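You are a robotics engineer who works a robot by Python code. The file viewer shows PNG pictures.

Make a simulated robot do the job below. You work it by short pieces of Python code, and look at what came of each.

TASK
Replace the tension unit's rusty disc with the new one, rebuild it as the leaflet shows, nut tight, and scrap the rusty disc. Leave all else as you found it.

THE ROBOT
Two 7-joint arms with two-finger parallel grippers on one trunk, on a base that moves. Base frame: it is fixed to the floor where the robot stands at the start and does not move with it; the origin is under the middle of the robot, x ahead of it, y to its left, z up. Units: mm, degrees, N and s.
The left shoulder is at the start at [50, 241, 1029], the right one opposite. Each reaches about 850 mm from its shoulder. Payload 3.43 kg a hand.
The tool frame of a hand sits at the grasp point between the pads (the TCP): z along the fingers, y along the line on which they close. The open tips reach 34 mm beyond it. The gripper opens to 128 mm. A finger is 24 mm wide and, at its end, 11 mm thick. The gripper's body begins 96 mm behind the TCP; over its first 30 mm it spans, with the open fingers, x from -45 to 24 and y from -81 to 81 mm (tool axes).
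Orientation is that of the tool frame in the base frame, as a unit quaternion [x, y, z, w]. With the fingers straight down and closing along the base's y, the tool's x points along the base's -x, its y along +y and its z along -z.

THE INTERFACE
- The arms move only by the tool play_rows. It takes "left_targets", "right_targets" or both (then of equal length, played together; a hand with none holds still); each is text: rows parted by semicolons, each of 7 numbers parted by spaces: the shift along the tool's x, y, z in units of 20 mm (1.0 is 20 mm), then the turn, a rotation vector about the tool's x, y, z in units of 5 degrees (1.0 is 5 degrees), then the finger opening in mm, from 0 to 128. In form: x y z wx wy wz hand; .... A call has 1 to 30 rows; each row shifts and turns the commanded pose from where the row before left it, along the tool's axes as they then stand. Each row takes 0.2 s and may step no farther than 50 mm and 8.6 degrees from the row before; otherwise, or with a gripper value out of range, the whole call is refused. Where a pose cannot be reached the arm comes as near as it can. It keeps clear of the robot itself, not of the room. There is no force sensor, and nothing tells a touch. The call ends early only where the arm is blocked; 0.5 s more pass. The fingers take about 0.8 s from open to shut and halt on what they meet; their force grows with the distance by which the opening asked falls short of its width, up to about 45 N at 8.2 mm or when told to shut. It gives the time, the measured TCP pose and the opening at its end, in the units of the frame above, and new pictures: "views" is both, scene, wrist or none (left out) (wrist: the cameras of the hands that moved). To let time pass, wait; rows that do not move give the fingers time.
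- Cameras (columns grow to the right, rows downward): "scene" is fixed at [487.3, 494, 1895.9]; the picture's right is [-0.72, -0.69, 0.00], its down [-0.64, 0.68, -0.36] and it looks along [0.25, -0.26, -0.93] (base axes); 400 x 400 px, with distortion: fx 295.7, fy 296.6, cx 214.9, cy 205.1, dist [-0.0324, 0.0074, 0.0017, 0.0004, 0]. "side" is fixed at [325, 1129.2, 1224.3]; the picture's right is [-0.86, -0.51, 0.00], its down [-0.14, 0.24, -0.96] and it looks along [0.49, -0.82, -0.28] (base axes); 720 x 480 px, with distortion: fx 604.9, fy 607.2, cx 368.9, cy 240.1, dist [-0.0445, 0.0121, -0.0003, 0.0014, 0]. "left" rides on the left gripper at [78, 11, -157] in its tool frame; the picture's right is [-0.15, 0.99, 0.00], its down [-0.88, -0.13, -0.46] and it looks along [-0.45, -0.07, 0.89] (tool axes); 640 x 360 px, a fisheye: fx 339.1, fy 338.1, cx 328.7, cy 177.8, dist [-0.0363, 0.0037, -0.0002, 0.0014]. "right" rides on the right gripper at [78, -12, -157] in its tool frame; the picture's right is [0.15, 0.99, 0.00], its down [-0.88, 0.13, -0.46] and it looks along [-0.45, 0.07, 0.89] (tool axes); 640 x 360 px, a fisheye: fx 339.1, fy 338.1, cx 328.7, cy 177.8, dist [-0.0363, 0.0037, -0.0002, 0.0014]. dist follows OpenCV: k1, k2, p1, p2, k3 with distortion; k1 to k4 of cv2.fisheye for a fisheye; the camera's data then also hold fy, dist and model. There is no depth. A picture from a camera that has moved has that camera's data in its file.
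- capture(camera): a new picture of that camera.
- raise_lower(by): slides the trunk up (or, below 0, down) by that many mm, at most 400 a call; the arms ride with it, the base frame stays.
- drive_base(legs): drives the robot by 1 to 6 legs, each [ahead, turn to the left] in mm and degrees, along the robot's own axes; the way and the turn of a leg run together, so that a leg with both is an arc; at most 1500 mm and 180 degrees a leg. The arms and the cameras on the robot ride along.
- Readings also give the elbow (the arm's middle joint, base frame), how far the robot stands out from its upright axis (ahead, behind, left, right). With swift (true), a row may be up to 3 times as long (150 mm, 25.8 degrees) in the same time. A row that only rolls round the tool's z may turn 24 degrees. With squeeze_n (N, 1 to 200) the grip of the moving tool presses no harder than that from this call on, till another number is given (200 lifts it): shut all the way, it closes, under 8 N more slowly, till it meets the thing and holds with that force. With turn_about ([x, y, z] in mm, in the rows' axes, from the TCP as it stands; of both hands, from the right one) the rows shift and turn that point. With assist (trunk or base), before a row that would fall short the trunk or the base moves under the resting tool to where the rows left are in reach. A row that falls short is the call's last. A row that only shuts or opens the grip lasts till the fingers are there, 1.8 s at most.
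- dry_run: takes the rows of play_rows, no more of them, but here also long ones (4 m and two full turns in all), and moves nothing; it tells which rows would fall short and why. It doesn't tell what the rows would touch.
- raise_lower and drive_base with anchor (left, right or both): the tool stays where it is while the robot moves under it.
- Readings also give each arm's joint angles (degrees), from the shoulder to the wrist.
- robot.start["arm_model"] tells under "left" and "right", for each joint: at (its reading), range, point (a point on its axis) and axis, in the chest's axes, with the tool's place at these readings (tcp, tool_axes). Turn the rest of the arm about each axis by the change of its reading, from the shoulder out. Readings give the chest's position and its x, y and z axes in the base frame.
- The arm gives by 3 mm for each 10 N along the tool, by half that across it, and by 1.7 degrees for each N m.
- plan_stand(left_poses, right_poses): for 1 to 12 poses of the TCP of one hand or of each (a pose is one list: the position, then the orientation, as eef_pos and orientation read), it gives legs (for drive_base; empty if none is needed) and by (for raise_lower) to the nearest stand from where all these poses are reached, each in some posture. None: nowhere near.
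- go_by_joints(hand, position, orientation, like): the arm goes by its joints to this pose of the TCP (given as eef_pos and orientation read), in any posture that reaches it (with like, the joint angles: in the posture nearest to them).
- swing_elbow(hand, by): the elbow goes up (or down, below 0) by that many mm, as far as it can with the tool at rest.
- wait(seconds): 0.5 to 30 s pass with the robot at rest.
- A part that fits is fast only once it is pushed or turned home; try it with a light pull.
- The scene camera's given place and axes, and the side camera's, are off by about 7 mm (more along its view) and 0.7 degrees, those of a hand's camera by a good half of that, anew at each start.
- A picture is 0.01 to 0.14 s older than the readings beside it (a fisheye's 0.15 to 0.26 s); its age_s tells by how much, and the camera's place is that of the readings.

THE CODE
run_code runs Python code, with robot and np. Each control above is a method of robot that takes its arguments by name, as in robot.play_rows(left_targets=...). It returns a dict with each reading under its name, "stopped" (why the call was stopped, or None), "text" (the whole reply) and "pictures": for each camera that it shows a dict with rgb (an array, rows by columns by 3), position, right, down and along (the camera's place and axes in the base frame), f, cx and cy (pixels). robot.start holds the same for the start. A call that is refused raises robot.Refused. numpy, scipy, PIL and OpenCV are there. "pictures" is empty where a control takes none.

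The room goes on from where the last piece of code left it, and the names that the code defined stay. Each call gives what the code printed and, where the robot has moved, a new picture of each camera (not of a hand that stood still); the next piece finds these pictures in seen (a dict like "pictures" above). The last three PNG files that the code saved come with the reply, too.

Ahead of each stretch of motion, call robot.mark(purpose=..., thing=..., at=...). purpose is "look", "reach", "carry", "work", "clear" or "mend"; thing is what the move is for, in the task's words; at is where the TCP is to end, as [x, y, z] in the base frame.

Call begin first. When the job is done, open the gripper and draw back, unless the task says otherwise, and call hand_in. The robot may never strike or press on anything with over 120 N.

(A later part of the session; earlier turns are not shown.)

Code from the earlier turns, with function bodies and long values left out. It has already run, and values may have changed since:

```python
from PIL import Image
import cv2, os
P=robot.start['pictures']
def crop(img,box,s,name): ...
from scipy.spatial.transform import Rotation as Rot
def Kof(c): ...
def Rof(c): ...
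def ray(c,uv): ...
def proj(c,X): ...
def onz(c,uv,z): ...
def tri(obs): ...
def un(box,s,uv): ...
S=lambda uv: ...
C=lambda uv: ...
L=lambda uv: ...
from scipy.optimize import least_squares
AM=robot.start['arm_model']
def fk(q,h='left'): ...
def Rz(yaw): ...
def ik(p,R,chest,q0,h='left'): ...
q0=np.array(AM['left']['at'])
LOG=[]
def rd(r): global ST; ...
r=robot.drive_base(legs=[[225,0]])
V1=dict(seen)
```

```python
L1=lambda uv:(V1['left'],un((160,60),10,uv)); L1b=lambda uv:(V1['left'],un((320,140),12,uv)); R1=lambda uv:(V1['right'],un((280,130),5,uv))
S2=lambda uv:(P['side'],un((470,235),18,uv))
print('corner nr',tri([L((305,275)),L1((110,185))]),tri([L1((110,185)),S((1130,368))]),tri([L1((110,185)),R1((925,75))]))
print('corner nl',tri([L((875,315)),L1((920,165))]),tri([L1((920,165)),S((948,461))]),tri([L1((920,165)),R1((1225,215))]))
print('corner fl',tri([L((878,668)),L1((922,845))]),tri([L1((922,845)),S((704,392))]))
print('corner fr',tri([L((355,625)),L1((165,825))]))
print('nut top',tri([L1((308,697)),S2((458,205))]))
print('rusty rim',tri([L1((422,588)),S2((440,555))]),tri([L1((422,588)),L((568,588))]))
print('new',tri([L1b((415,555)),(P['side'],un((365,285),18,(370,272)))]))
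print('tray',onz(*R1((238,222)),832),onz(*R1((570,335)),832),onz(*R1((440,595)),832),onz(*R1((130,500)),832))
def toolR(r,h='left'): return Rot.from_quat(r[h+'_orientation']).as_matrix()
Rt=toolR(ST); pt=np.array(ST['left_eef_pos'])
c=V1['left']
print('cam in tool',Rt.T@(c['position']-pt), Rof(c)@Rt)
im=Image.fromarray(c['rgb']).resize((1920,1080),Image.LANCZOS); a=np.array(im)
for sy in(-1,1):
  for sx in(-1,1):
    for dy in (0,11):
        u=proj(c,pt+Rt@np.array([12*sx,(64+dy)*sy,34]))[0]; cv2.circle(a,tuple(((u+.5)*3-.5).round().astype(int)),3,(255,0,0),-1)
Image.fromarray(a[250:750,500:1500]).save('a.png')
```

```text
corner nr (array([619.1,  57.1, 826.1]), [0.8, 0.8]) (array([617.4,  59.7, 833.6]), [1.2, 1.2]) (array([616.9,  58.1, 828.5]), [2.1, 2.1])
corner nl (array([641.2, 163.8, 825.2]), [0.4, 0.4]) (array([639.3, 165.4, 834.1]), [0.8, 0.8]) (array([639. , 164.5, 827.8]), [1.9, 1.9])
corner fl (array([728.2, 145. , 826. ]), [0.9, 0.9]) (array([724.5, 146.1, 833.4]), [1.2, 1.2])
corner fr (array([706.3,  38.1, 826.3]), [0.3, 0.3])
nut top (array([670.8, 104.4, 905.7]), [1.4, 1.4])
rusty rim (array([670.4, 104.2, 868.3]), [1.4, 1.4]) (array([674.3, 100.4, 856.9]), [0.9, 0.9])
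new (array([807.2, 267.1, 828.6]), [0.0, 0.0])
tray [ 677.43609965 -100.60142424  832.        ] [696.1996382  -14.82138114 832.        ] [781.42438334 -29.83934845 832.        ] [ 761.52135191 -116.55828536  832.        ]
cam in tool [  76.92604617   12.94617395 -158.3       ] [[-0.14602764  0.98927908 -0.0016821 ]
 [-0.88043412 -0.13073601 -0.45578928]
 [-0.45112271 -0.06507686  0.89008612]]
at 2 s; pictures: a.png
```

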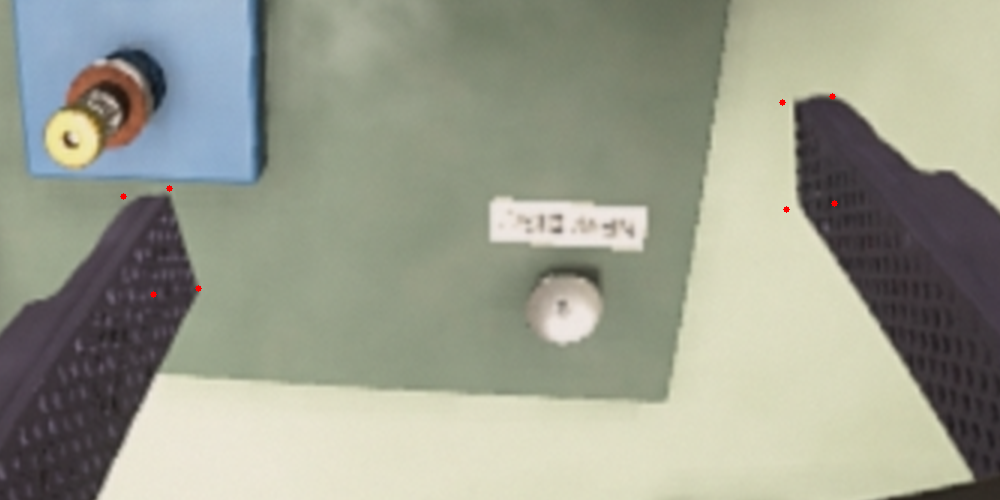

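```python
CMD={'p':np.array([665.8,252.4,1068.7]),'yaw':0.0,'w':128.0}
def mkrows(poses):
    p,y=CMD['p'].copy(),CMD['yaw']; out=[]
    for pp,yy,w in poses:
        d=Rz(y).T@(np.array(pp,float)-p)/20
        out.append('%.4f %.4f %.4f 0 0 %.4f %.2f'%(d[0],d[1],d[2],-(yy-y)/5,w)); p=np.array(pp,float); y=yy
    return '; '.join(out)
def play(poses,dry=False,**kw):
    t=mkrows(poses)
    if dry: print(robot.dry_run(left_targets=t)['text']); return
    r=robot.play_rows(left_targets=t,**kw)
    CMD.update(p=np.array(poses[-1][0],float),yaw=poses[-1][1],w=poses[-1][2])
    rd(r); print('   cmd',CMD['p'].round(2),CMD['yaw'],'err',(np.array(r['left_eef_pos'])-CMD['p']).round(1),'yaw',round(yawof(r),2))
    LOG.append((CMD['p'].copy(),CMD['yaw'],r)); return r
def yawof(r):
    R=toolR(r); return np.degrees(np.arctan2(-R[0,1],R[1,1]))
def ease(n):
    if n<3: return np.arange(1,n+1)/n
    v=np.minimum(1,np.minimum(np.arange(n)+.8,n-np.arange(n)-.4)/2.0); return np.cumsum(v)/v.sum()
def line(p,yaw=None,w=None,n=5,frm=None):
    p0,y0,w0=frm if frm else (CMD['p'],CMD['yaw'],CMD['w'])
    yaw=y0 if yaw is None else yaw; w=w0 if w is None else w
    return [(np.array(p0)+(np.array(p,float)-p0)*s,y0+(yaw-y0)*s,w) for s in ease(n)]
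VIEWS={}
def snap(name):
    r=robot.capture(camera='left'); c=dict(r['pictures']['left']); c['cmd']=(CMD['p'].copy(),CMD['yaw'],CMD['w']); c['r']={k:v for k,v in r.items() if k!='pictures'}
    c['side']=robot.capture(camera='side')['pictures']['side']; VIEWS[name]=c; return c
r=robot.capture(camera='left'); print(r['text'],r['pictures']['left']['position'])
snap('v1')
ps=line([672.5,102,972],-45,50,n=8)
play(ps,dry=True)
robot.mark(purpose='reach',thing="tension unit's nut",at=[672.5,102,972])
play(ps)
```

```text
taken [ 588.7  264.7 1226.4]
every row is in reach
t 4.0 stop None L [670.3, 104.6, 971.7] [0.382, 0.924, 0.003, -0.001] w 50.4 q [119.6, 26.5, -97.1, 90.9, -63.6, 96.3, -160.8] chest [224.7, 1.0, 1030.0]
   cmd [672.5 102.  972. ] -44.99999999999999 err [-2.2  2.6 -0.3] yaw -44.92
at 4 s; pictures: scene, left, side
```

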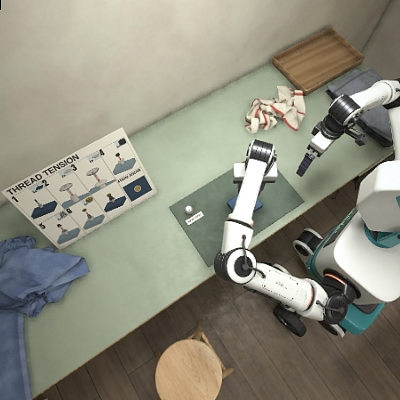

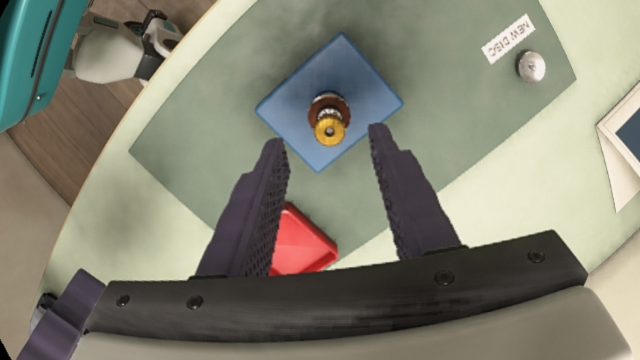

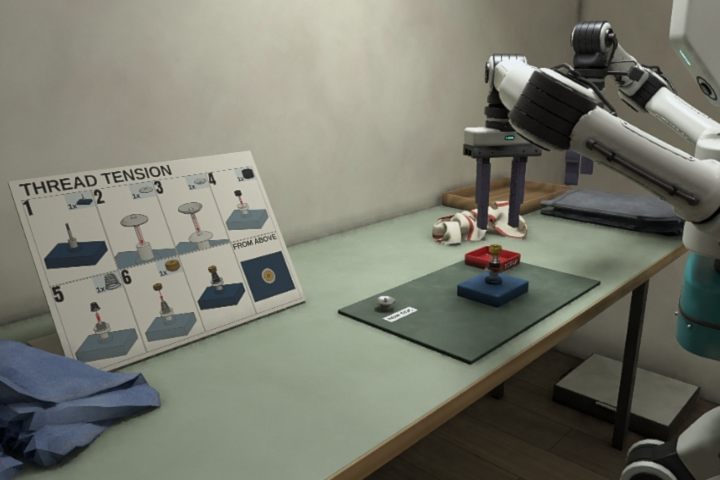

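```python
c=snap('v2'); print(c['position'],c['right'],c['along'])
crop(c['rgb'],(245,25,415,185),7,'a.png')
crop(c['rgb'],(295,80,365,155),14,'b.png')
crop(c['rgb'],(470,0,590,120),8,'c.png')
```

```text
[ 625.2  164.9 1130.1] [8.010e-01 5.986e-01 7.000e-04] [ 0.2706 -0.3611 -0.8924]
at 4 s; pictures: a.png, b.png, c.png
```

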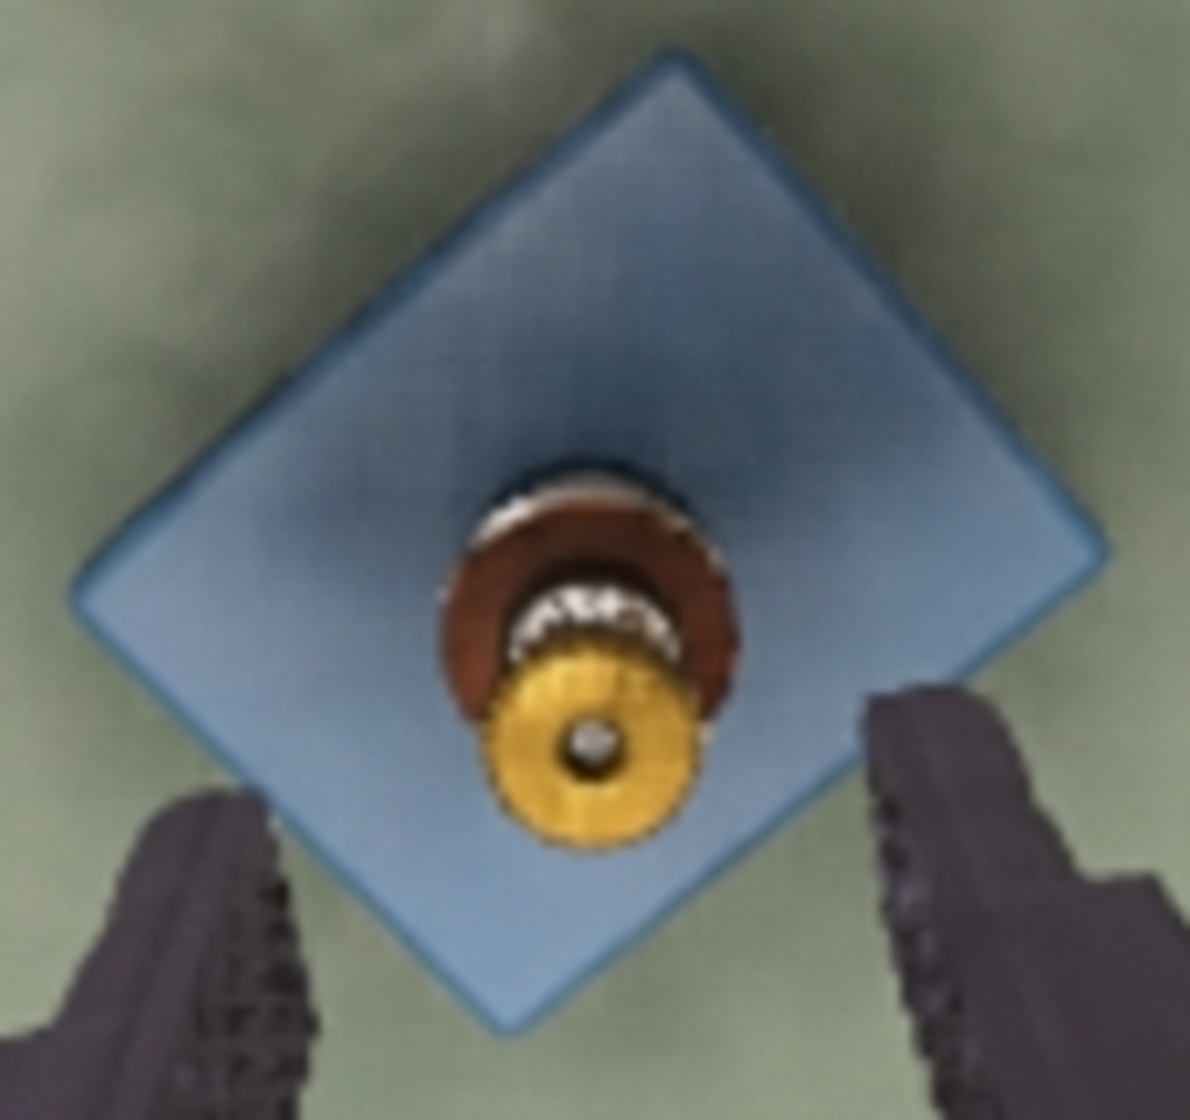

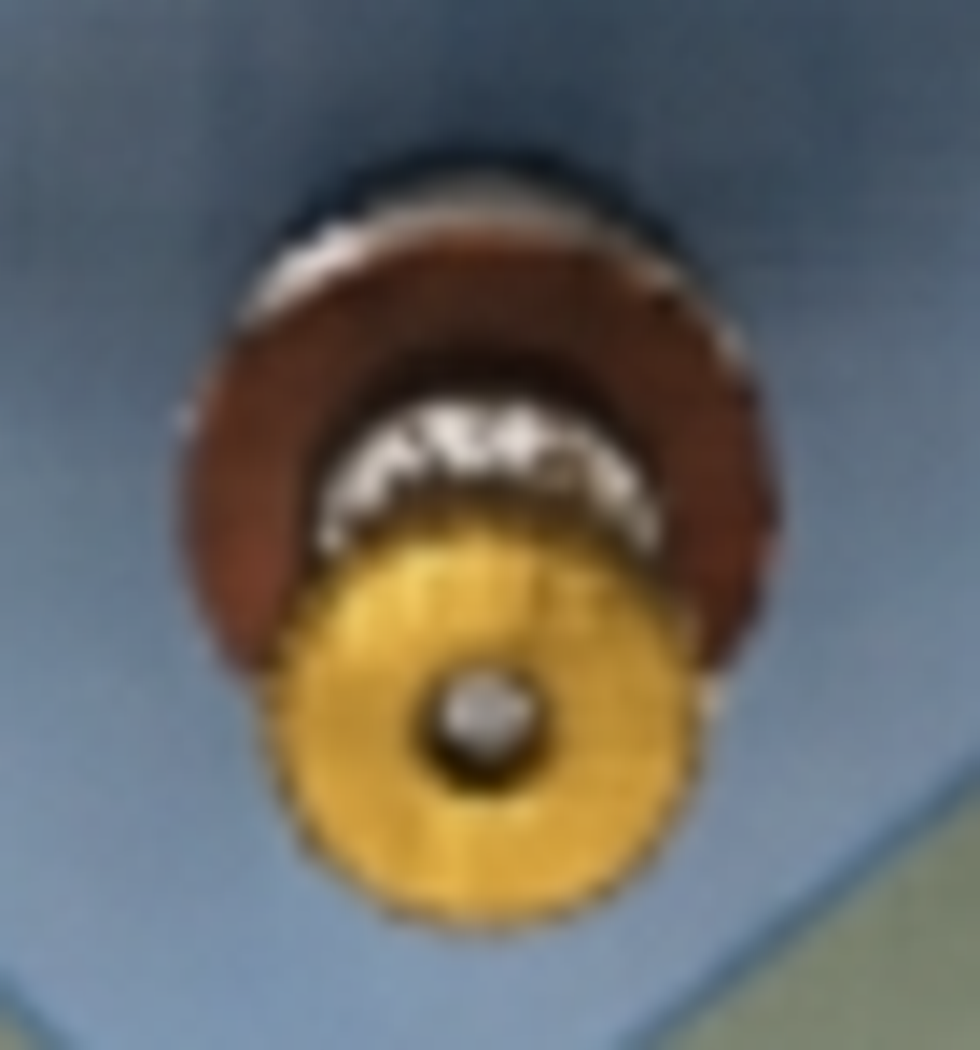

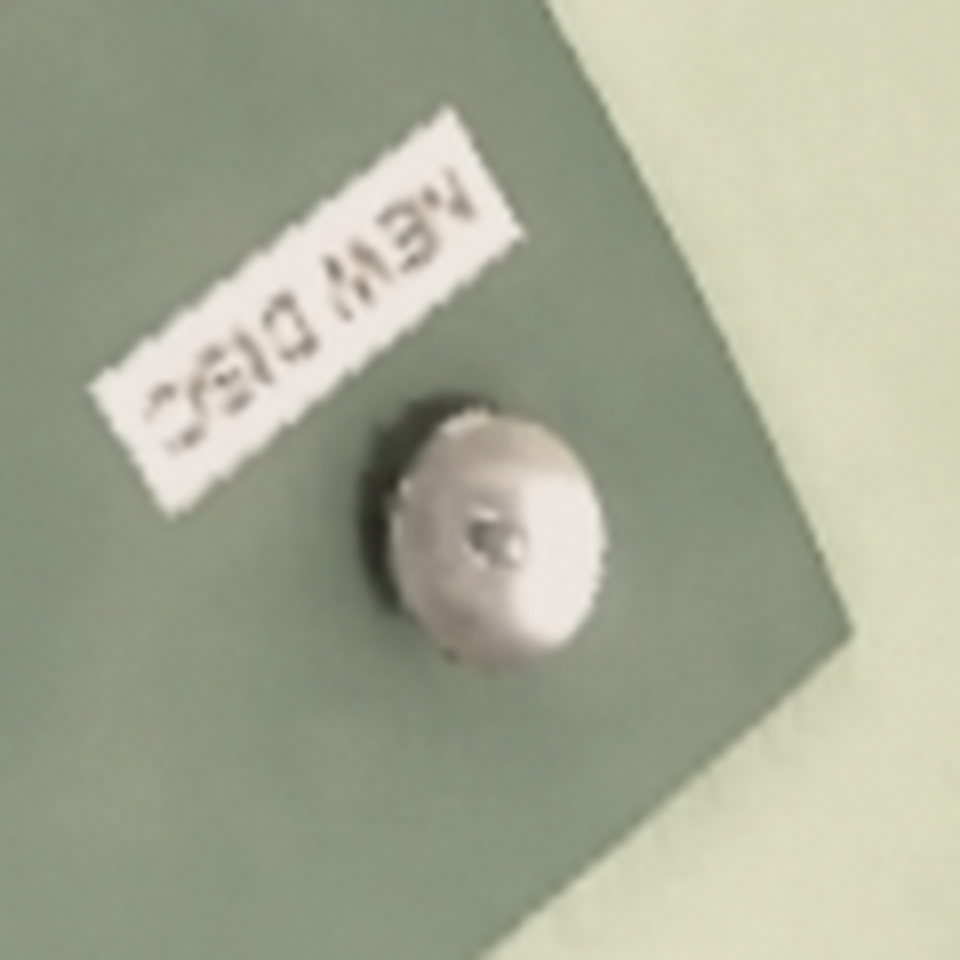

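```python
from scipy.ndimage import map_coordinates, gaussian_filter
RCT=Rof(dict(right=[-0.1460,0.9893,-0.001],down=[-0.8806,-0.1303,-0.4556],along=[-0.4508,-0.0662,0.8902])); PCT=np.array([78,11,-157.])
VIEWS['v0']=dict(P['left']); VIEWS['v0']['cmd']=None
def tool0(c):
    Rt=Rof(c).T@RCT; return np.array(c['position'])-Rt@PCT,Rt
def rays_c(c,uv):
    n=cv2.fisheye.undistortPoints(np.array(uv,float).reshape(-1,1,2),Kof(c),np.array(c['dist'])).reshape(-1,2)
    d=np.c_[n,np.ones(len(n))]; return d/np.linalg.norm(d,axis=1)[:,None]
M=dict(zm=803.,mcx=695.,mcy=122.,mang=-12.3,ma=137.,mb=226.,
 lcx=772.,lcy=277.,lang=-12.3,la=9.,lb=32.,
 bx=673.,by=101.,bang=-12.,ba=45.,bb=55.,zb=826.,rb=2.,
 px=673.,py=101.,znut=898.,rnut=11.,rhole=3.5,zr=862.,rr=16.,nx=810.,ny=267.,zn=822.,rn=16.,
 hx=0.,hy=0.,hz=0.,ha=0.,hb=0.,hc=0.,fw=11.,fg=0.)
VP={}
def he(m): return PCT+np.array([m['hx'],m['hy'],m['hz']]), RCT@Rot.from_rotvec(np.radians([m['ha'],m['hb'],m['hc']])).as_matrix().T
def toolpose(name,vp=None):
    c=VIEWS[name]; 
    if 't0' not in c: c['t0']=tool0(c)
    p,R=c['t0']; d=VP.get(name,np.zeros(6)) if vp is None else vp
    return p+d[:3],Rot.from_rotvec(np.radians(d[3:])).as_matrix()@R
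def cam(name,m=None,vp=None):
    m=m or M; p,R=toolpose(name,vp); pc,Rc=he(m); Rw=Rc@R.T; c=VIEWS[name]
    return dict(rgb=c['rgb'],position=p+R@pc,right=Rw[0],down=Rw[1],along=Rw[2],f=c['f'],fy=c['fy'],cx=c['cx'],cy=c['cy'],dist=c['dist'],model='fisheye')
def camtool(m=None):
    m=m or M; pc,Rc=he(m); c=VIEWS['v1']
    return dict(position=pc,right=Rc[0],down=Rc[1],along=Rc[2],f=c['f'],fy=c['fy'],cx=c['cx'],cy=c['cy'],dist=c['dist'],model='fisheye')
c1,c2=cam('v1'),cam('v2')
A2=lambda uv:(c2,un((245,25),7,uv));B2=lambda uv:(c2,un((295,80),14,uv));C2=lambda uv:(c2,un((470,0),8,uv))
print('nut',tri([L1((308,697)),B2((484,730))]))
print('rim',tri([L1((422,588)),B2((480,522))]))
print('new',tri([L1b((415,555)),C2((497,540))]))
for a,b in [((122,115),(88,388)),((750,145),(448,103)),((730,322),(524,236)),((120,285),(172,520))]: print('label',tri([L1b(a),C2(b)]))
print('mat',tri([(c1,(388,217)),C2((853,633))]),tri([(c1,(89,31)),(c2,(128.5,151))]),onz(c1,(417,26),803))
for a,b in [((110,185),(62,600)),((920,165),(675,42)),((922,845),(1118,550)),((165,825),(510,1045))]: print('base',tri([L1(a),A2(b)]))
crop(c2['rgb'],(235,115,415,215),7,'a.png')
crop(c1['rgb'],(195,135,255,205),12,'b.png')
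crop(c1['rgb'],(415,105,475,175),12,'c.png')
```

```text
nut (array([673.4, 101.7, 899.8]), [0.3, 0.3])
rim (array([673.1, 101.5, 861.6]), [0.2, 0.2])
new (array([807.6, 267.1, 826.7]), [0.6, 0.6])
label (array([755.7, 241.7, 813.2]), [0.5, 0.5])
label (array([769.6, 310.2, 812.6]), [0.4, 0.4])
label (array([791. , 306.2, 812. ]), [0.8, 0.8])
label (array([777.8, 238.2, 809.6]), [0.4, 0.4])
mat (array([875.2, 311.5, 812.5]), [0.9, 0.9]) (array([507.3, -90.2, 790.9]), [0.5, 0.5]) [609.08907716 373.46599513 803.        ]
base (array([618.4,  59. , 832.1]), [0.4, 0.4])
base (array([639.8, 164.5, 830.7]), [0.7, 0.7])
base (array([723.7, 147.7, 837.7]), [0.5, 0.5])
base (array([704.1,  41.6, 833.1]), [0.2, 0.2])
at 4 s; pictures: a.png, b.png, c.png
```

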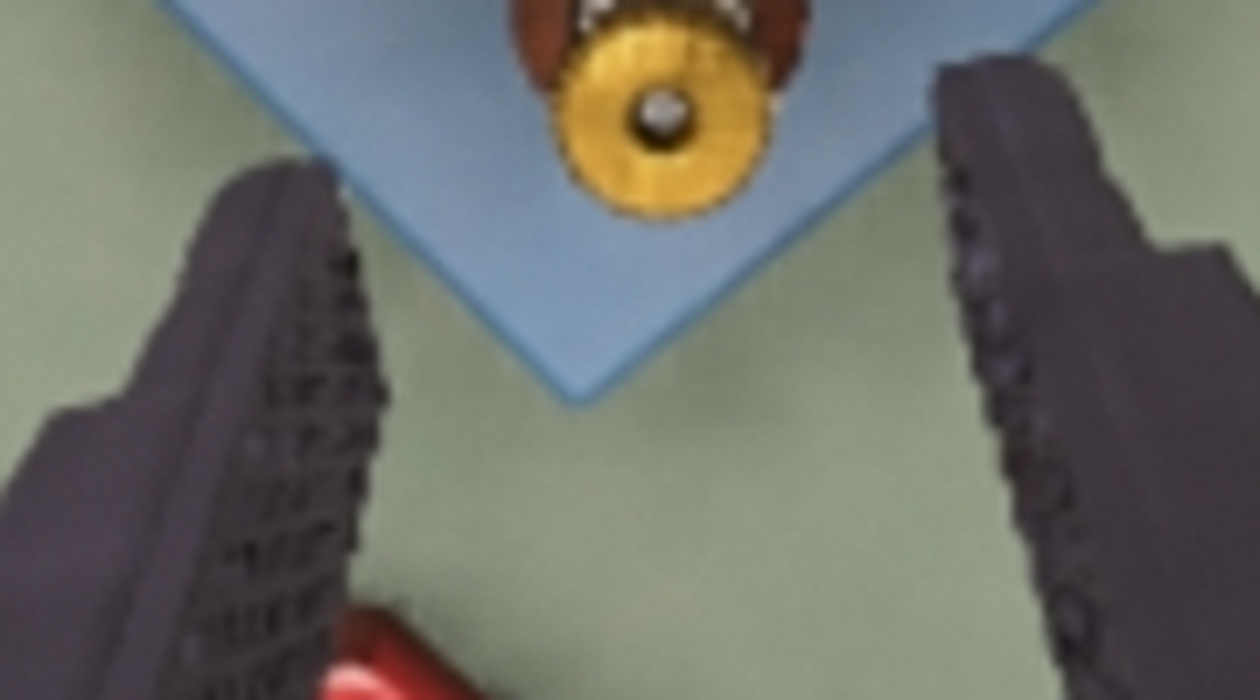

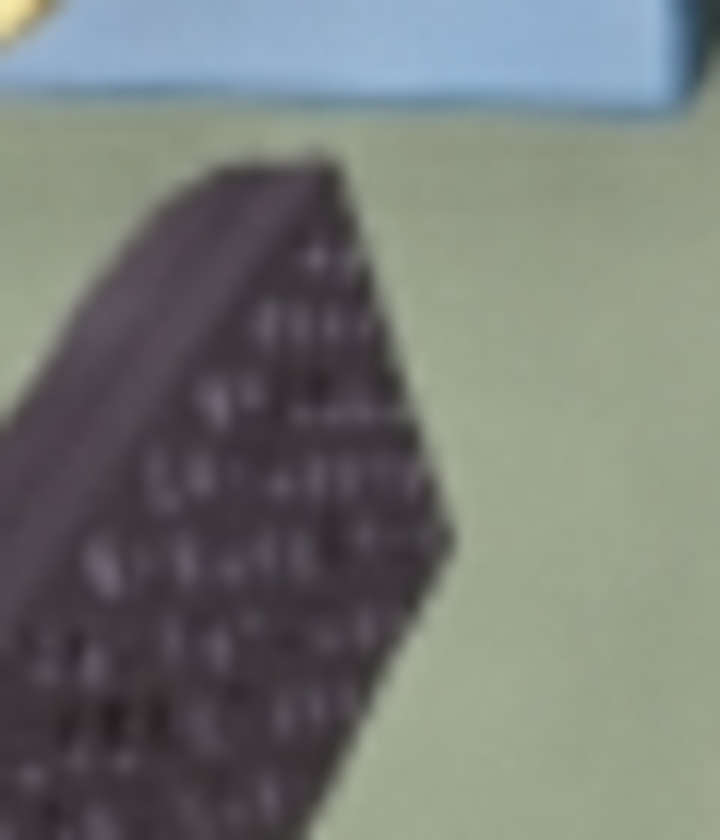

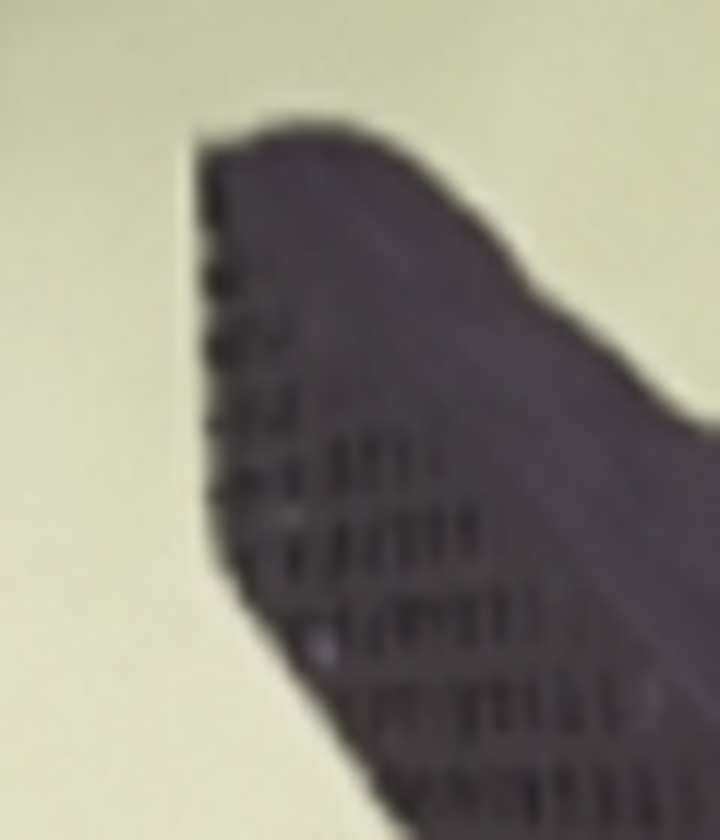

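```python
FING=[(un((195,135),12,(338,152)),1,-1,128.1),(un((195,135),12,(458,545)),-1,-1,128.1),(un((415,105),12,(197,135)),1,1,128.1),(un((415,105),12,(212,550)),-1,1,128.1),
      (un((235,115),7,(333,160)),1,-1,50.2),(un((235,115),7,(387,400)),-1,-1,50.2),(un((235,115),7,(932,65)),1,1,50.2)]
def rectedge(cx,cy,ang,a,b,k):
    u=np.array([np.cos(np.radians(ang)),np.sin(np.radians(ang)),0]);v=np.array([-u[1],u[0],0]);c=np.array([cx,cy,0])
    n,t,h,l=[(u,v,a,b),(-u,v,a,b),(v,u,b,a),(-v,u,b,a)][k]; return c+n*h,n,t,l
CIRC={'nut':('px','py','znut','rnut'),'hole':('px','py','znut','rhole'),'rust':('px','py','zr','rr'),'new':('nx','ny','zn','rn')}
def geom(key,m,o):
    if key in CIRC: return ('c',)+tuple(m[k] if isinstance(k,str) else k for k in CIRC[key])
    k=int(key[-1])
    if key[0]=='m': c,n,t,l=rectedge(m['mcx'],m['mcy'],m['mang'],m['ma'],m['mb'],k); c[2]=m['zm']; return ('l',c,n,t,l,0.)
    if key[0]=='l': c,n,t,l=rectedge(m['lcx'],m['lcy'],m['lang'],m['la'],m['lb'],k); c[2]=m['zm']+.3; return ('l',c,n,t,l,0.)
    if key[0]=='b':
        rb=m['rb']; c,n,t,l=rectedge(m['bx'],m['by'],m['bang'],m['ba']-rb,m['bb']-rb,k)
        c[2]=m['zm']+rb if (o-c)@n>0 else m['zb']-rb; return ('l',c,n,t,l,rb)
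def resid(g,o,D):
    if g[0]=='c':
        t=(g[3]-o[2])/D[:,2]; X=o+D*t[:,None]; return (np.hypot(X[:,0]-g[1],X[:,1]-g[2])-g[4])*339/t
    _,c,n,t,l,rb=g; N=np.cross(D,t); N/=np.linalg.norm(N,axis=1)[:,None]; N*=np.sign(N@n)[:,None]
    return (N@(o-c)-rb)*339/np.abs((c[2]-o[2])/D[:,2])
def samples(g,o):
    if g[0]=='c':
        a=np.linspace(0,2*np.pi,48 if g[4]>6 else 16,endpoint=False); n=np.c_[np.cos(a),np.sin(a),0*a]; return np.array(g[1:4])+g[4]*n,np.c_[-n[:,1],n[:,0],0*a]
    _,c,n,t,l,rb=g; s=np.linspace(-l+3,l-3,int(np.clip(l/2,6,40))); N=np.cross(c-o,t);N/=np.linalg.norm(N);N*=np.sign(N@n)
    return c+s[:,None]*t+N*rb,np.tile(t,(len(s),1))
def occl(c):
    if 'occ' in c: return c['occ']
    ct=camtool(); mk=np.zeros((360,640),np.uint8); w=c['cmd'][2] if c.get('cmd') else 128
    w=c.get('w',w)
    for sy in(-1,1):
        pts=[[x,sy*(w/2+y),z] for x in(-12.5,12.5) for y,z in[(0,35),(12,35),(18,0),(26,-40),(0,-90),(30,-90)]]
        cv2.fillConvexPoly(mk,cv2.convexHull(proj(ct,pts).round().astype(np.int32)),1)
    cv2.fillPoly(mk,[np.array([[60,360],[90,275],[300,270],[450,245],[570,215],[595,280],[640,340],[640,360]])],1)
    c['occ']=cv2.dilate(mk,np.ones((7,7),np.uint8)); return c['occ']
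def findedge(img,u,nn,rng,feat):
    s=np.arange(-rng-1,rng+1.01,.25); pts=u[:,None,:]+s[None,:,None]*nn[:,None,:]
    F=feat(img); val=np.stack([map_coordinates(F[...,k],[pts[...,1],pts[...,0]],order=1,mode='nearest') for k in range(F.shape[2])],-1)
    gr=np.linalg.norm(val[:,4:]-val[:,:-4],axis=2); ss=s[2:-2]; out=[]
    for g_ in gr:
        i=g_.argmax()
        if i in(0,len(g_)-1): out.append((np.nan,0)); continue
        lo,hi=max(0,i-4),min(len(g_),i+5); ww=np.maximum(g_[lo:hi]-.6*g_[i],0); out.append(((ww*ss[lo:hi]).sum()/ww.sum(),g_[i]))
    out=np.array(out); return u+out[:,:1]*nn,out[:,1]
def f_rgb(img): return gaussian_filter(img.astype(float),(.6,.6,0))
def f_gb(img): a=f_rgb(img); return ((a[...,2]-a[...,1])/(a.sum(2)+30)*400)[...,None]*2
def f_rb(img): a=f_rgb(img); return ((a[...,0]-a[...,2])/(a.sum(2)+30)*300)[...,None]
FEAT={'rust':f_rb,'nut':f_rgb}
OBS={}
def measure(name,keys,rng=3):
    c=cam(name); occ=occl(VIEWS[name]); OBS[name]={}
    for key in keys:
        g=geom(key,M,c['position']); X,T=samples(g,c['position'])
        if key[0]=='m' and g[0]=='l' and (c['position']-g[1])@g[2]>0: continue
        u=proj(c,X); tt=proj(c,X+T*.1)-u; tt/=np.linalg.norm(tt,axis=1)[:,None]; nn=np.c_[-tt[:,1],tt[:,0]]
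        ok=(u[:,0]>6)&(u[:,0]<633)&(u[:,1]>4)&(u[:,1]<355)
        ok[ok]&=occ[u[ok,1].round().astype(int),u[ok,0].round().astype(int)]==0
        if key in('nut',): ok&=((X-np.array(g[1:4]))@(c['position']-np.array(g[1:4])))<3*np.linalg.norm((c['position']-np.array(g[1:4]))[:2])
        if key=='rust' and 'nut' in keys:
            un_=proj(c,[[M['px'],M['py'],z] for z in(M['znut'],M['znut']-10,M['znut']-20)]); rr=np.linalg.norm(proj(c,[[M['px']+M['rnut'],M['py'],M['znut']]])[0]-un_[0])
            ok&=np.linalg.norm(u[:,None]-un_[None],axis=2).min(1)>rr+2
        if ok.sum()<3: continue
        e,st=findedge(c['rgb'],u[ok],nn[ok],rng,FEAT.get(key,f_rgb)); k=np.isfinite(e[:,0])&(st>8)
        if k.sum()>=3: OBS[name][key]=(e[k],rays_c(c,e[k]))
PRI=dict(hx=(0,3),hy=(0,3),hz=(0,3),ha=(0,.4),hb=(0,.4),hc=(0,.4),fw=(11.5,1),fg=(0,.7),rb=(2,.3))
def vres(name,m,vp):
    c=cam(name,m,vp); R=np.array([c['right'],c['down'],c['along']]); out=[]
    for key,(e,d) in OBS[name].items():
        r=resid(geom(key,m,c['position']),c['position'],d@R)/.35
        r=np.sign(r)*np.sqrt(2*np.log1p(r*r/2)); out.append(r*min(1,np.sqrt(10/len(r))))
    return np.concatenate(out+[vp[:3]/.6,vp[3:]/.08])
def extra(m): return []
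def BA(names,fix=(),quiet=False):
    ks=[k for k in M if k not in fix]; m0=dict(M)
    def unp(x): m=dict(m0); m.update(zip(ks,x)); return m,x[len(ks):].reshape(-1,6)
    def f(x):
        m,vp=unp(x); out=[vres(n,m,v) for n,v in zip(names,vp)]
        ct=camtool(m); out.append(((proj(ct,[[sx*m['fw'],sy*(w/2+m['fg']),34] for u,sx,sy,w in FING])-np.array([u for u,*_ in FING]))/.7).ravel())
        out.append([(m[k]-a)/b for k,(a,b) in PRI.items()]); out.append([(m[k]-m0[k])/30 for k in ks]); out.append(extra(m))
        return np.concatenate(out)
    x0=np.r_[[M[k] for k in ks],np.concatenate([VP.get(n,np.zeros(6)) for n in names])]
    r=least_squares(f,x0,x_scale='jac',max_nfev=25); m,vp=unp(r.x); M.update(m)
    for n,v in zip(names,vp): VP[n]=v
    sd=np.sqrt(np.diag(np.linalg.inv(r.jac.T@r.jac)))
    if not quiet:
        print('cost',round(r.cost,1),len(r.fun),' '.join('%s=%.2f(%.2f)'%(k,M[k],s) for k,s in zip(ks,sd)))
        for n in names: print(n,VP[n].round(2),toolpose(n)[0].round(2),VIEWS[n]['cmd'][0].round(2) if VIEWS[n]['cmd'] else '')
def overlay(name,fn,box=(0,0,640,360),s=2,keys=None):
    c=cam(name); a=np.array(Image.fromarray(c['rgb']).crop(box).resize(((box[2]-box[0])*s,(box[3]-box[1])*s),Image.LANCZOS))
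    T=lambda u:tuple((((u-box[:2])+.5)*s-.5).round().astype(int))
    for key in (keys or OBS[name]):
        for u in proj(c,samples(geom(key,M,c['position']),c['position'])[0]): cv2.circle(a,T(u),1,(0,255,0),-1)
        if key in OBS.get(name,{}):
            for u in OBS[name][key][0]: cv2.circle(a,T(u),1,(255,0,255),-1)
    Image.fromarray(a).save(fn)
M.update(zm=806,px=673.3,py=101.6,znut=899.8,zr=861.6,nx=807.6,ny=267.1,zn=826.7,bx=672.8,by=102,zb=828,bang=-11.5,ba=44.5,bb=54.5,lcx=776,lcy=274,la=11,lb=35.5,lang=-11.5)
cs=[onz(c1,u,806) for u in[(89,31),(417,26),(388,217)]]; print(cs)
ctr=(cs[0]+cs[2])/2; M.update(mcx=ctr[0],mcy=ctr[1],mb=np.linalg.norm(cs[1]-cs[0])/2,ma=np.linalg.norm(cs[2]-cs[1])/2,mang=np.degrees(np.arctan2(*(cs[2]-cs[1])[1::-1])))
STAT=[a+str(k) for a in 'mlb' for k in range(4)]
for it,rng in enumerate([4,3,2]):
    measure('v0',[k for k in STAT if k[0]!='l'],rng)
    for n in('v1','v2'): measure(n,STAT+['nut','rust','new','hole'],rng)
    BA(['v0','v1','v2'],quiet=it<2)
overlay('v0','a.png');overlay('v1','b.png');overlay('v2','c.png')
```

```text
[array([510.30674173, -77.27407929, 806.        ]), array([608.94461039, 372.69533385, 806.        ]), array([880.86948262, 312.07928881, 806.        ])]
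cost 152.3 878 zm=802.20(1.80) mcx=698.49(0.87) mcy=116.10(0.75) mang=-12.41(0.14) ma=141.17(0.48) mb=232.31(0.73) lcx=780.37(1.08) lcy=274.35(0.70) lang=-12.40(0.27) la=10.55(0.09) lb=35.78(0.16) bx=674.60(0.76) by=101.40(0.70) bang=-12.30(0.18) ba=41.06(0.23) bb=51.70(0.23) zb=832.58(1.94) rb=2.15(0.30) px=675.34(0.76) py=100.17(0.80) znut=896.57(2.02) rnut=10.33(0.14) rhole=3.45(0.10) zr=857.06(2.24) rr=17.01(0.14) nx=815.58(1.41) ny=267.24(0.81) zn=817.66(2.20) rn=17.50(0.17) hx=-1.29(0.64) hy=0.96(0.38) hz=1.33(1.19) ha=-0.09(0.09) hb=-0.20(0.11) hc=0.43(0.13) fw=11.64(0.19) fg=0.59(0.32)
v0 [ 0.63  0.53  0.67 -0.05 -0.03  0.09] [ 442.37  253.48 1069.26] 
v1 [-0.49 -0.31  0.57 -0.05  0.04  0.08] [ 666.25  253.38 1069.98] [ 665.8  252.4 1068.7]
v2 [-0.14 -0.22 -1.24  0.05 -0.06 -0.14] [672.16 102.5  971.47] [672.5 102.  972. ]
at 4 s; pictures: a.png, b.png, c.png
```

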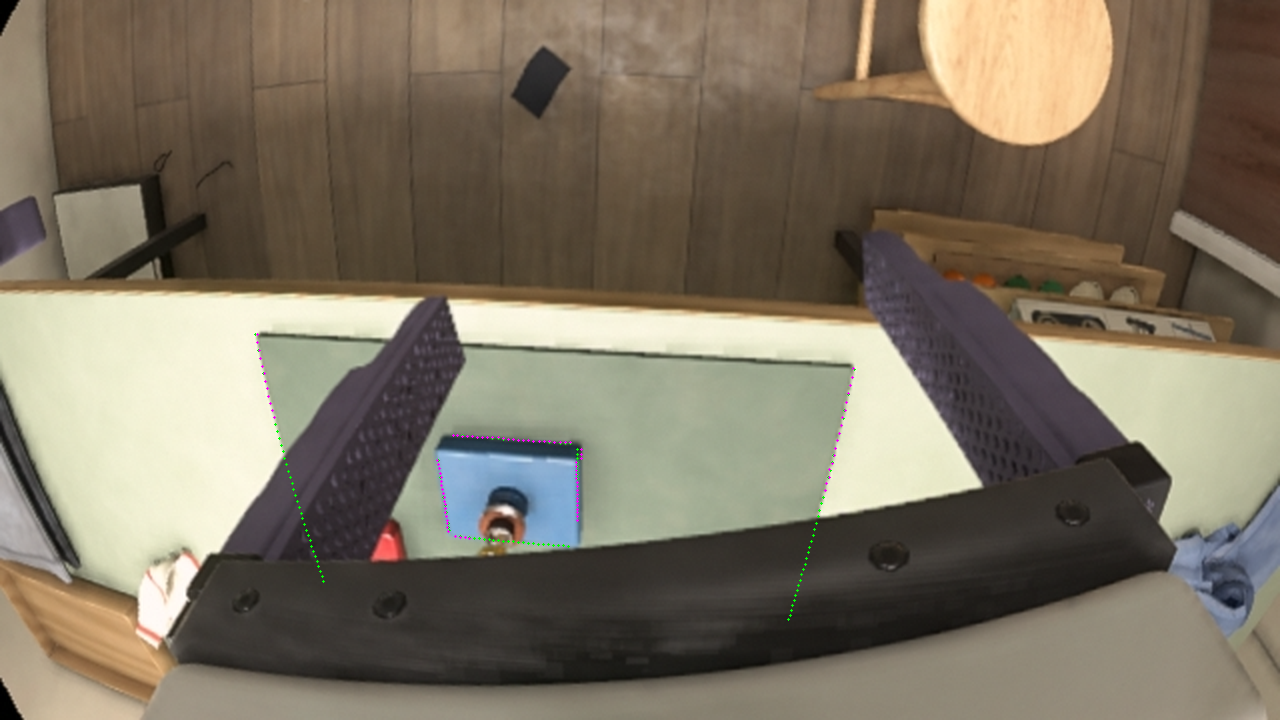

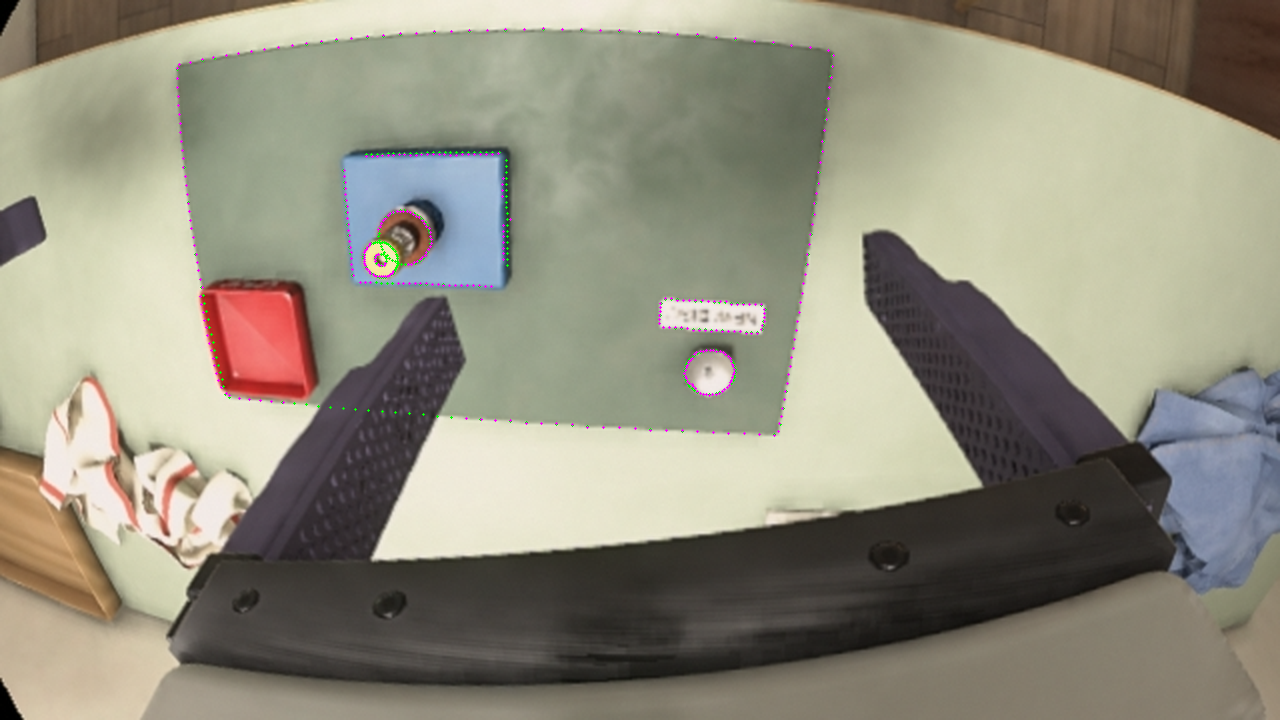

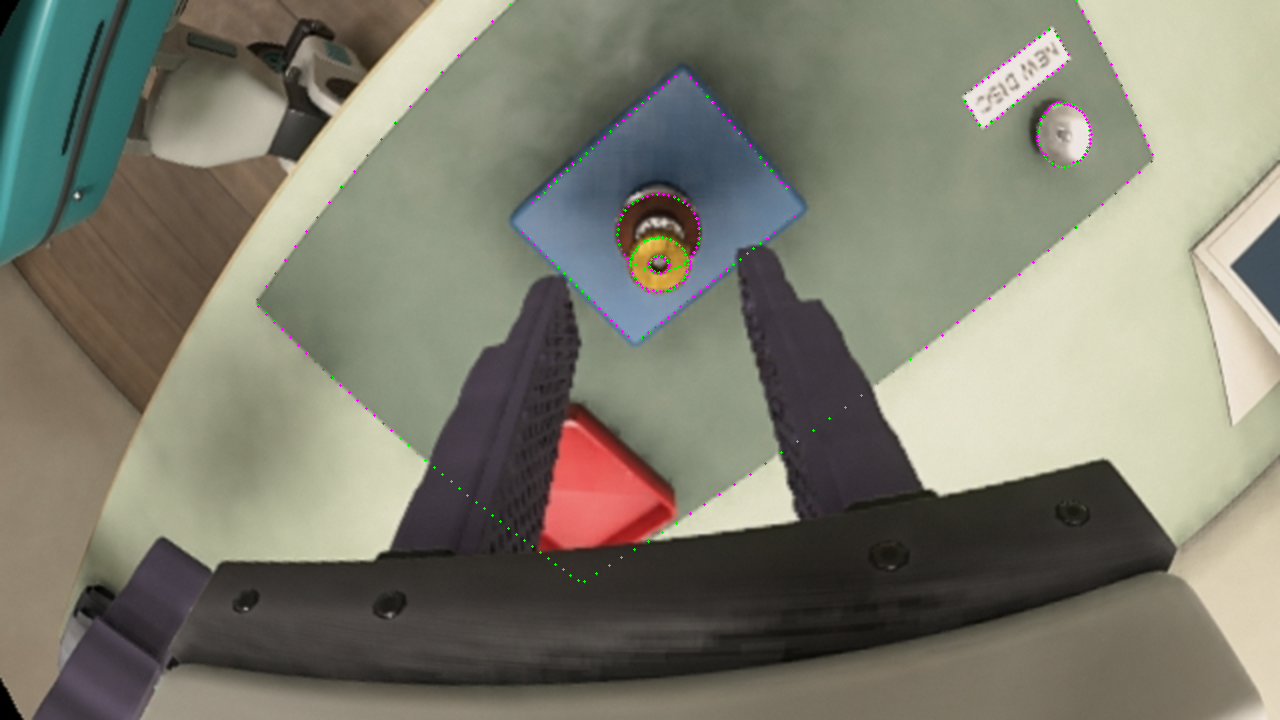

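```python
def findedge(img,u,nn,rng,feat,signed=False):
    s=np.arange(-rng-1,rng+1.01,.25); pts=u[:,None,:]+s[None,:,None]*nn[:,None,:]
    F=feat(img); val=np.stack([map_coordinates(F[...,k],[pts[...,1],pts[...,0]],order=1,mode='nearest') for k in range(F.shape[2])],-1)
    df=val[:,4:]-val[:,:-4]; gr=np.maximum(df[...,0],0)+1e-6 if signed else np.linalg.norm(df,axis=2); ss=s[2:-2]; out=[]
    for g_ in gr:
        i=g_.argmax()
        if i in(0,len(g_)-1): out.append((np.nan,0)); continue
        lo,hi=max(0,i-4),min(len(g_),i+5); ww=np.maximum(g_[lo:hi]-.6*g_[i],0); out.append(((ww*ss[lo:hi]).sum()/ww.sum(),g_[i]))
    out=np.array(out); return u+out[:,:1]*nn,out[:,1]
def f_r(img): return f_rgb(img)[...,:1]
def measure(name,keys,rng=3,keep=False):
    c=cam(name); occ=occl(VIEWS[name]); VIEWS[name]['keys']=keys
    if not keep: OBS[name]={}
    for key in keys:
        g=geom(key,M,c['position']); X,T=samples(g,c['position'])
        if key[0]=='m' and g[0]=='l' and (c['position']-g[1])@g[2]>0: continue
        if (((X-c['position'])@c['along'])<10).any(): 
            k=((X-c['position'])@c['along'])>=10; X,T=X[k],T[k]
            if len(X)<3: continue
        u=proj(c,X); tt=proj(c,X+T*.1)-u; tt/=np.linalg.norm(tt,axis=1)[:,None]; nn=np.c_[-tt[:,1],tt[:,0]]
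        if g[0]=='l': nn*=np.sign(((proj(c,X+g[2]*.1)-u)*nn).sum(1))[:,None]
        ok=(u[:,0]>6)&(u[:,0]<633)&(u[:,1]>4)&(u[:,1]<355)
        ok[ok]&=occ[u[ok,1].round().astype(int),u[ok,0].round().astype(int)]==0
        if key in('nut',): ok&=((X-np.array(g[1:4]))@(c['position']-np.array(g[1:4])))<3*np.linalg.norm((c['position']-np.array(g[1:4]))[:2])
        if (key=='rust' and 'nut' in keys):
            un_=proj(c,[[M['px'],M['py'],z] for z in(M['znut'],M['znut']-10,M['znut']-20)]); rr=np.linalg.norm(proj(c,[[M['px']+M['rnut'],M['py'],M['znut']]])[0]-un_[0])
            ok&=np.linalg.norm(u[:,None]-un_[None],axis=2).min(1)>rr+2
        if g[0]=='l':
            ax=proj(c,[[M['px'],M['py'],z] for z in(860,880,898)]); rr=np.linalg.norm(proj(c,[[M['px']+18,M['py'],860]])[0]-ax[0])
            ok&=np.linalg.norm(u[:,None]-ax[None],axis=2).min(1)>rr+2
        if key in('m0','m3'): ok&=np.hypot(X[:,0]-735,X[:,1]+68)>80
        if ok.sum()<3: continue
        isb=key[0]=='b' and g[0]=='l'
        e,st=findedge(c['rgb'],u[ok],nn[ok],rng,f_r if isb else FEAT.get(key,f_rgb),isb); k=np.isfinite(e[:,0])&(st>6)
        if k.sum()>=3: OBS[name][key]=(e[k],rays_c(c,e[k]))
M.update(zb=826,ba=44.5,bb=55)
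for it,rng in enumerate([4,3,2]):
    measure('v0',[k for k in STAT if k[0]!='l'],rng)
    for n in('v1','v2'): measure(n,STAT+['nut','rust','new','hole'],rng)
    BA(['v0','v1','v2'],quiet=it<2)
overlay('v1','b.png',(160,60,270,160),9);overlay('v2','c.png',(245,25,415,185),6)
```

```text
cost 92.2 859 zm=806.64(1.78) mcx=697.76(0.86) mcy=117.02(0.76) mang=-12.41(0.14) ma=139.78(0.47) mb=229.89(0.72) lcx=778.88(1.07) lcy=273.66(0.71) lang=-12.42(0.27) la=10.44(0.09) lb=35.41(0.15) bx=673.86(0.80) by=102.32(0.79) bang=-12.28(0.17) ba=44.20(0.36) bb=54.39(0.40) zb=834.55(2.48) rb=2.13(0.29) px=675.18(0.76) py=100.74(0.80) znut=898.18(1.99) rnut=10.29(0.13) rhole=3.46(0.10) zr=858.90(2.20) rr=16.95(0.13) nx=813.79(1.39) ny=266.76(0.80) zn=821.71(2.17) rn=17.26(0.17) hx=-1.04(0.64) hy=1.05(0.40) hz=0.99(1.19) ha=-0.10(0.09) hb=-0.24(0.11) hc=0.50(0.13) fw=11.66(0.19) fg=0.68(0.32)
v0 [ 0.16  0.34  0.5   0.02 -0.03  0.01] [ 441.9   253.29 1069.09] 
v1 [-0.07 -0.39 -0.04 -0.12  0.01  0.1 ] [ 666.67  253.3  1069.37] [ 665.8  252.4 1068.7]
v2 [-0.1   0.05 -0.45  0.07 -0.05 -0.09] [672.2  102.78 972.26] [672.5 102.  972. ]
at 4 s; pictures: b.png, c.png
```

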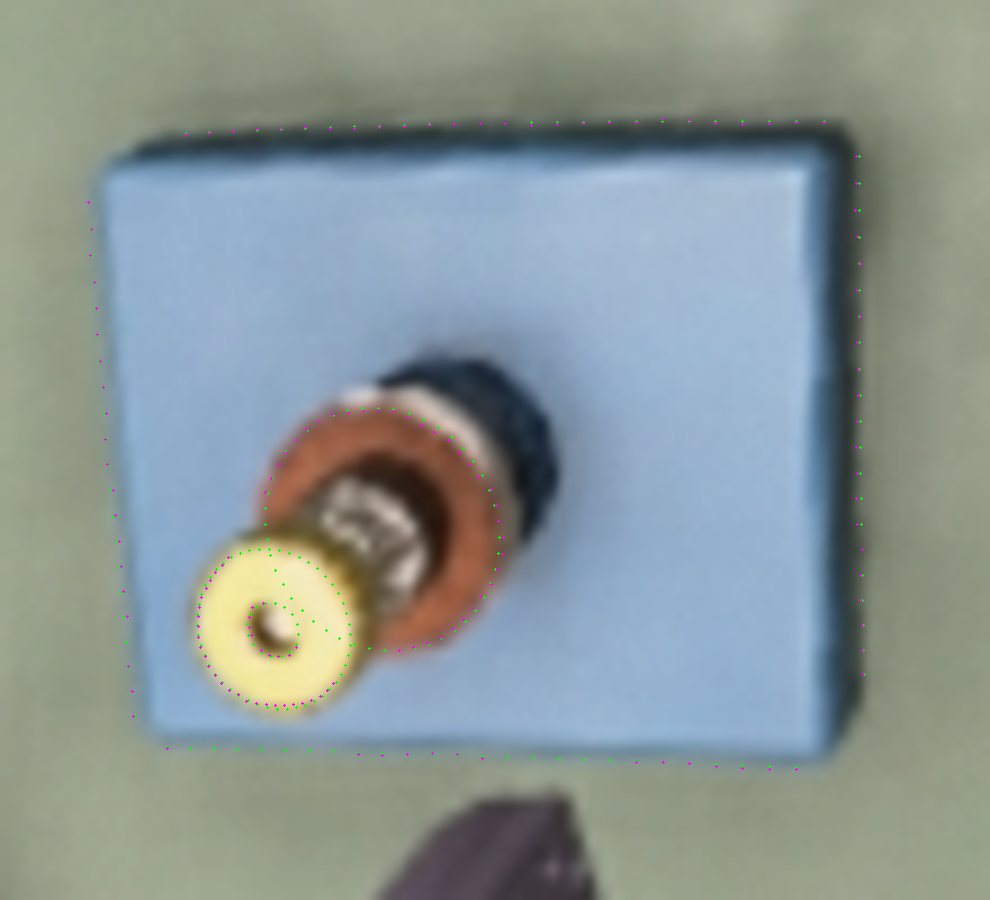

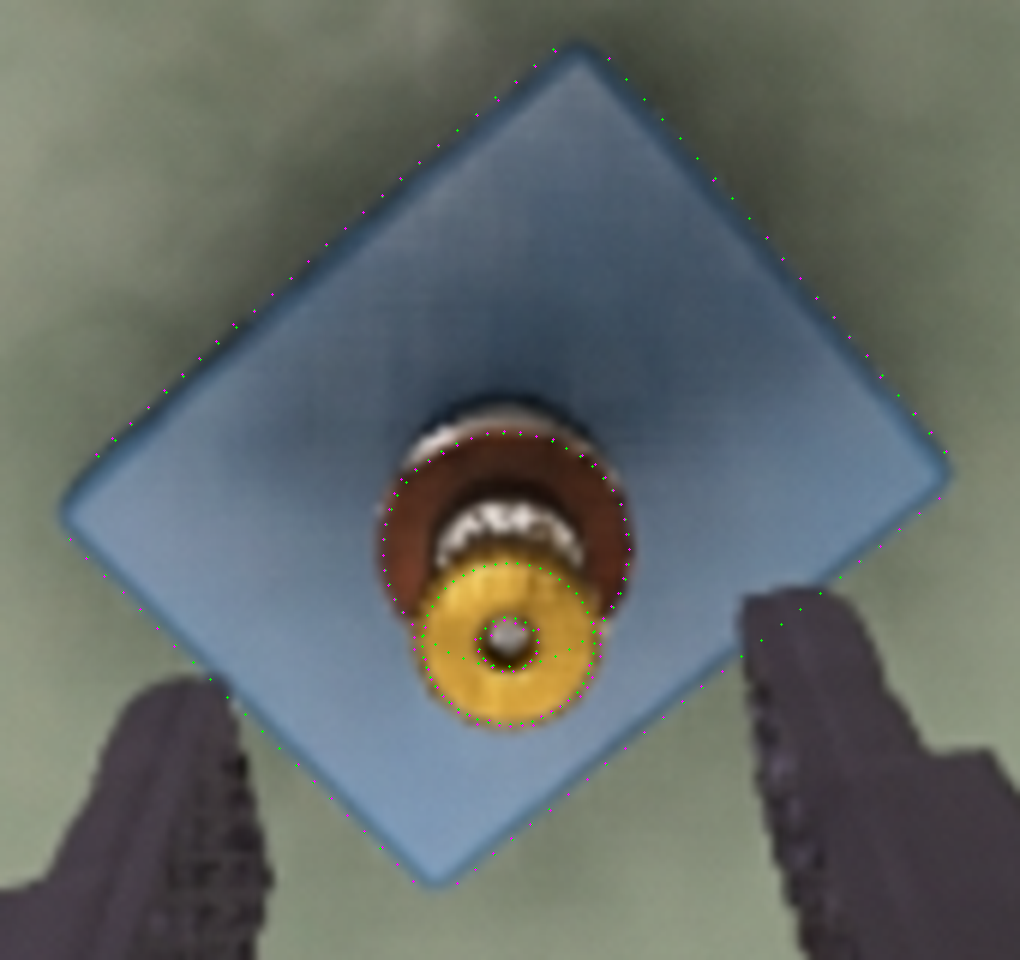

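```python
robot.mark(purpose='reach',thing="tension unit's nut",at=[675,100.5,924.5])
play(line([675.0,100.5,924.5],w=36,n=4))
c=snap('v3')
for rng in(3,2):
    measure('v3',STAT+['nut','rust','new','hole'],rng); BA(['v0','v1','v2','v3'],quiet=rng>2)
overlay('v3','a.png',(270,90,390,200),8)
crop(c['side']['rgb'],(460,215,530,295),12,'b.png')
```

```text
t 5.7 stop None L [673.2, 101.7, 924.4] [0.382, 0.924, 0.003, -0.001] w 36.1 q [115.0, 27.2, -98.9, 94.5, -67.8, 91.5, -159.1] chest [224.7, 0.9, 1030.0]
   cmd [675.  100.5 924.5] -44.99999999999999 err [-1.8  1.2 -0.1] yaw -44.92
cost 144.5 1158 zm=807.34(1.58) mcx=697.52(0.68) mcy=117.00(0.64) mang=-12.49(0.13) ma=139.68(0.39) mb=229.70(0.60) lcx=778.75(0.90) lcy=273.41(0.64) lang=-12.47(0.22) la=10.40(0.07) lb=35.36(0.12) bx=673.80(0.65) by=101.71(0.69) bang=-12.40(0.15) ba=44.63(0.34) bb=54.88(0.38) zb=832.17(2.28) rb=2.13(0.29) px=674.88(0.64) py=100.49(0.70) znut=898.20(1.85) rnut=10.83(0.11) rhole=3.39(0.06) zr=858.51(2.05) rr=17.05(0.12) nx=813.06(1.15) ny=266.14(0.75) zn=823.33(1.84) rn=17.41(0.13) hx=-0.68(0.59) hy=1.17(0.35) hz=0.77(1.17) ha=-0.09(0.08) hb=-0.30(0.09) hc=0.54(0.13) fw=11.68(0.19) fg=0.75(0.32)
v0 [ 0.08  0.39  0.38  0.03 -0.01  0.01] [ 441.82  253.34 1068.97] 
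v1 [-0.2  -0.57 -0.06 -0.1   0.02  0.05] [ 666.53  253.12 1069.36] [ 665.8  252.4 1068.7]
v2 [-0.46 -0.2  -0.36  0.13 -0.06 -0.12] [671.83 102.53 972.35] [672.5 102.  972. ]
v3 [ 0.59  0.38  0.04 -0.11  0.01  0.08] [676.26 100.45 924.71] [675.  100.5 924.5]
at 6 s; pictures: scene, left, side, a.png, b.png
```

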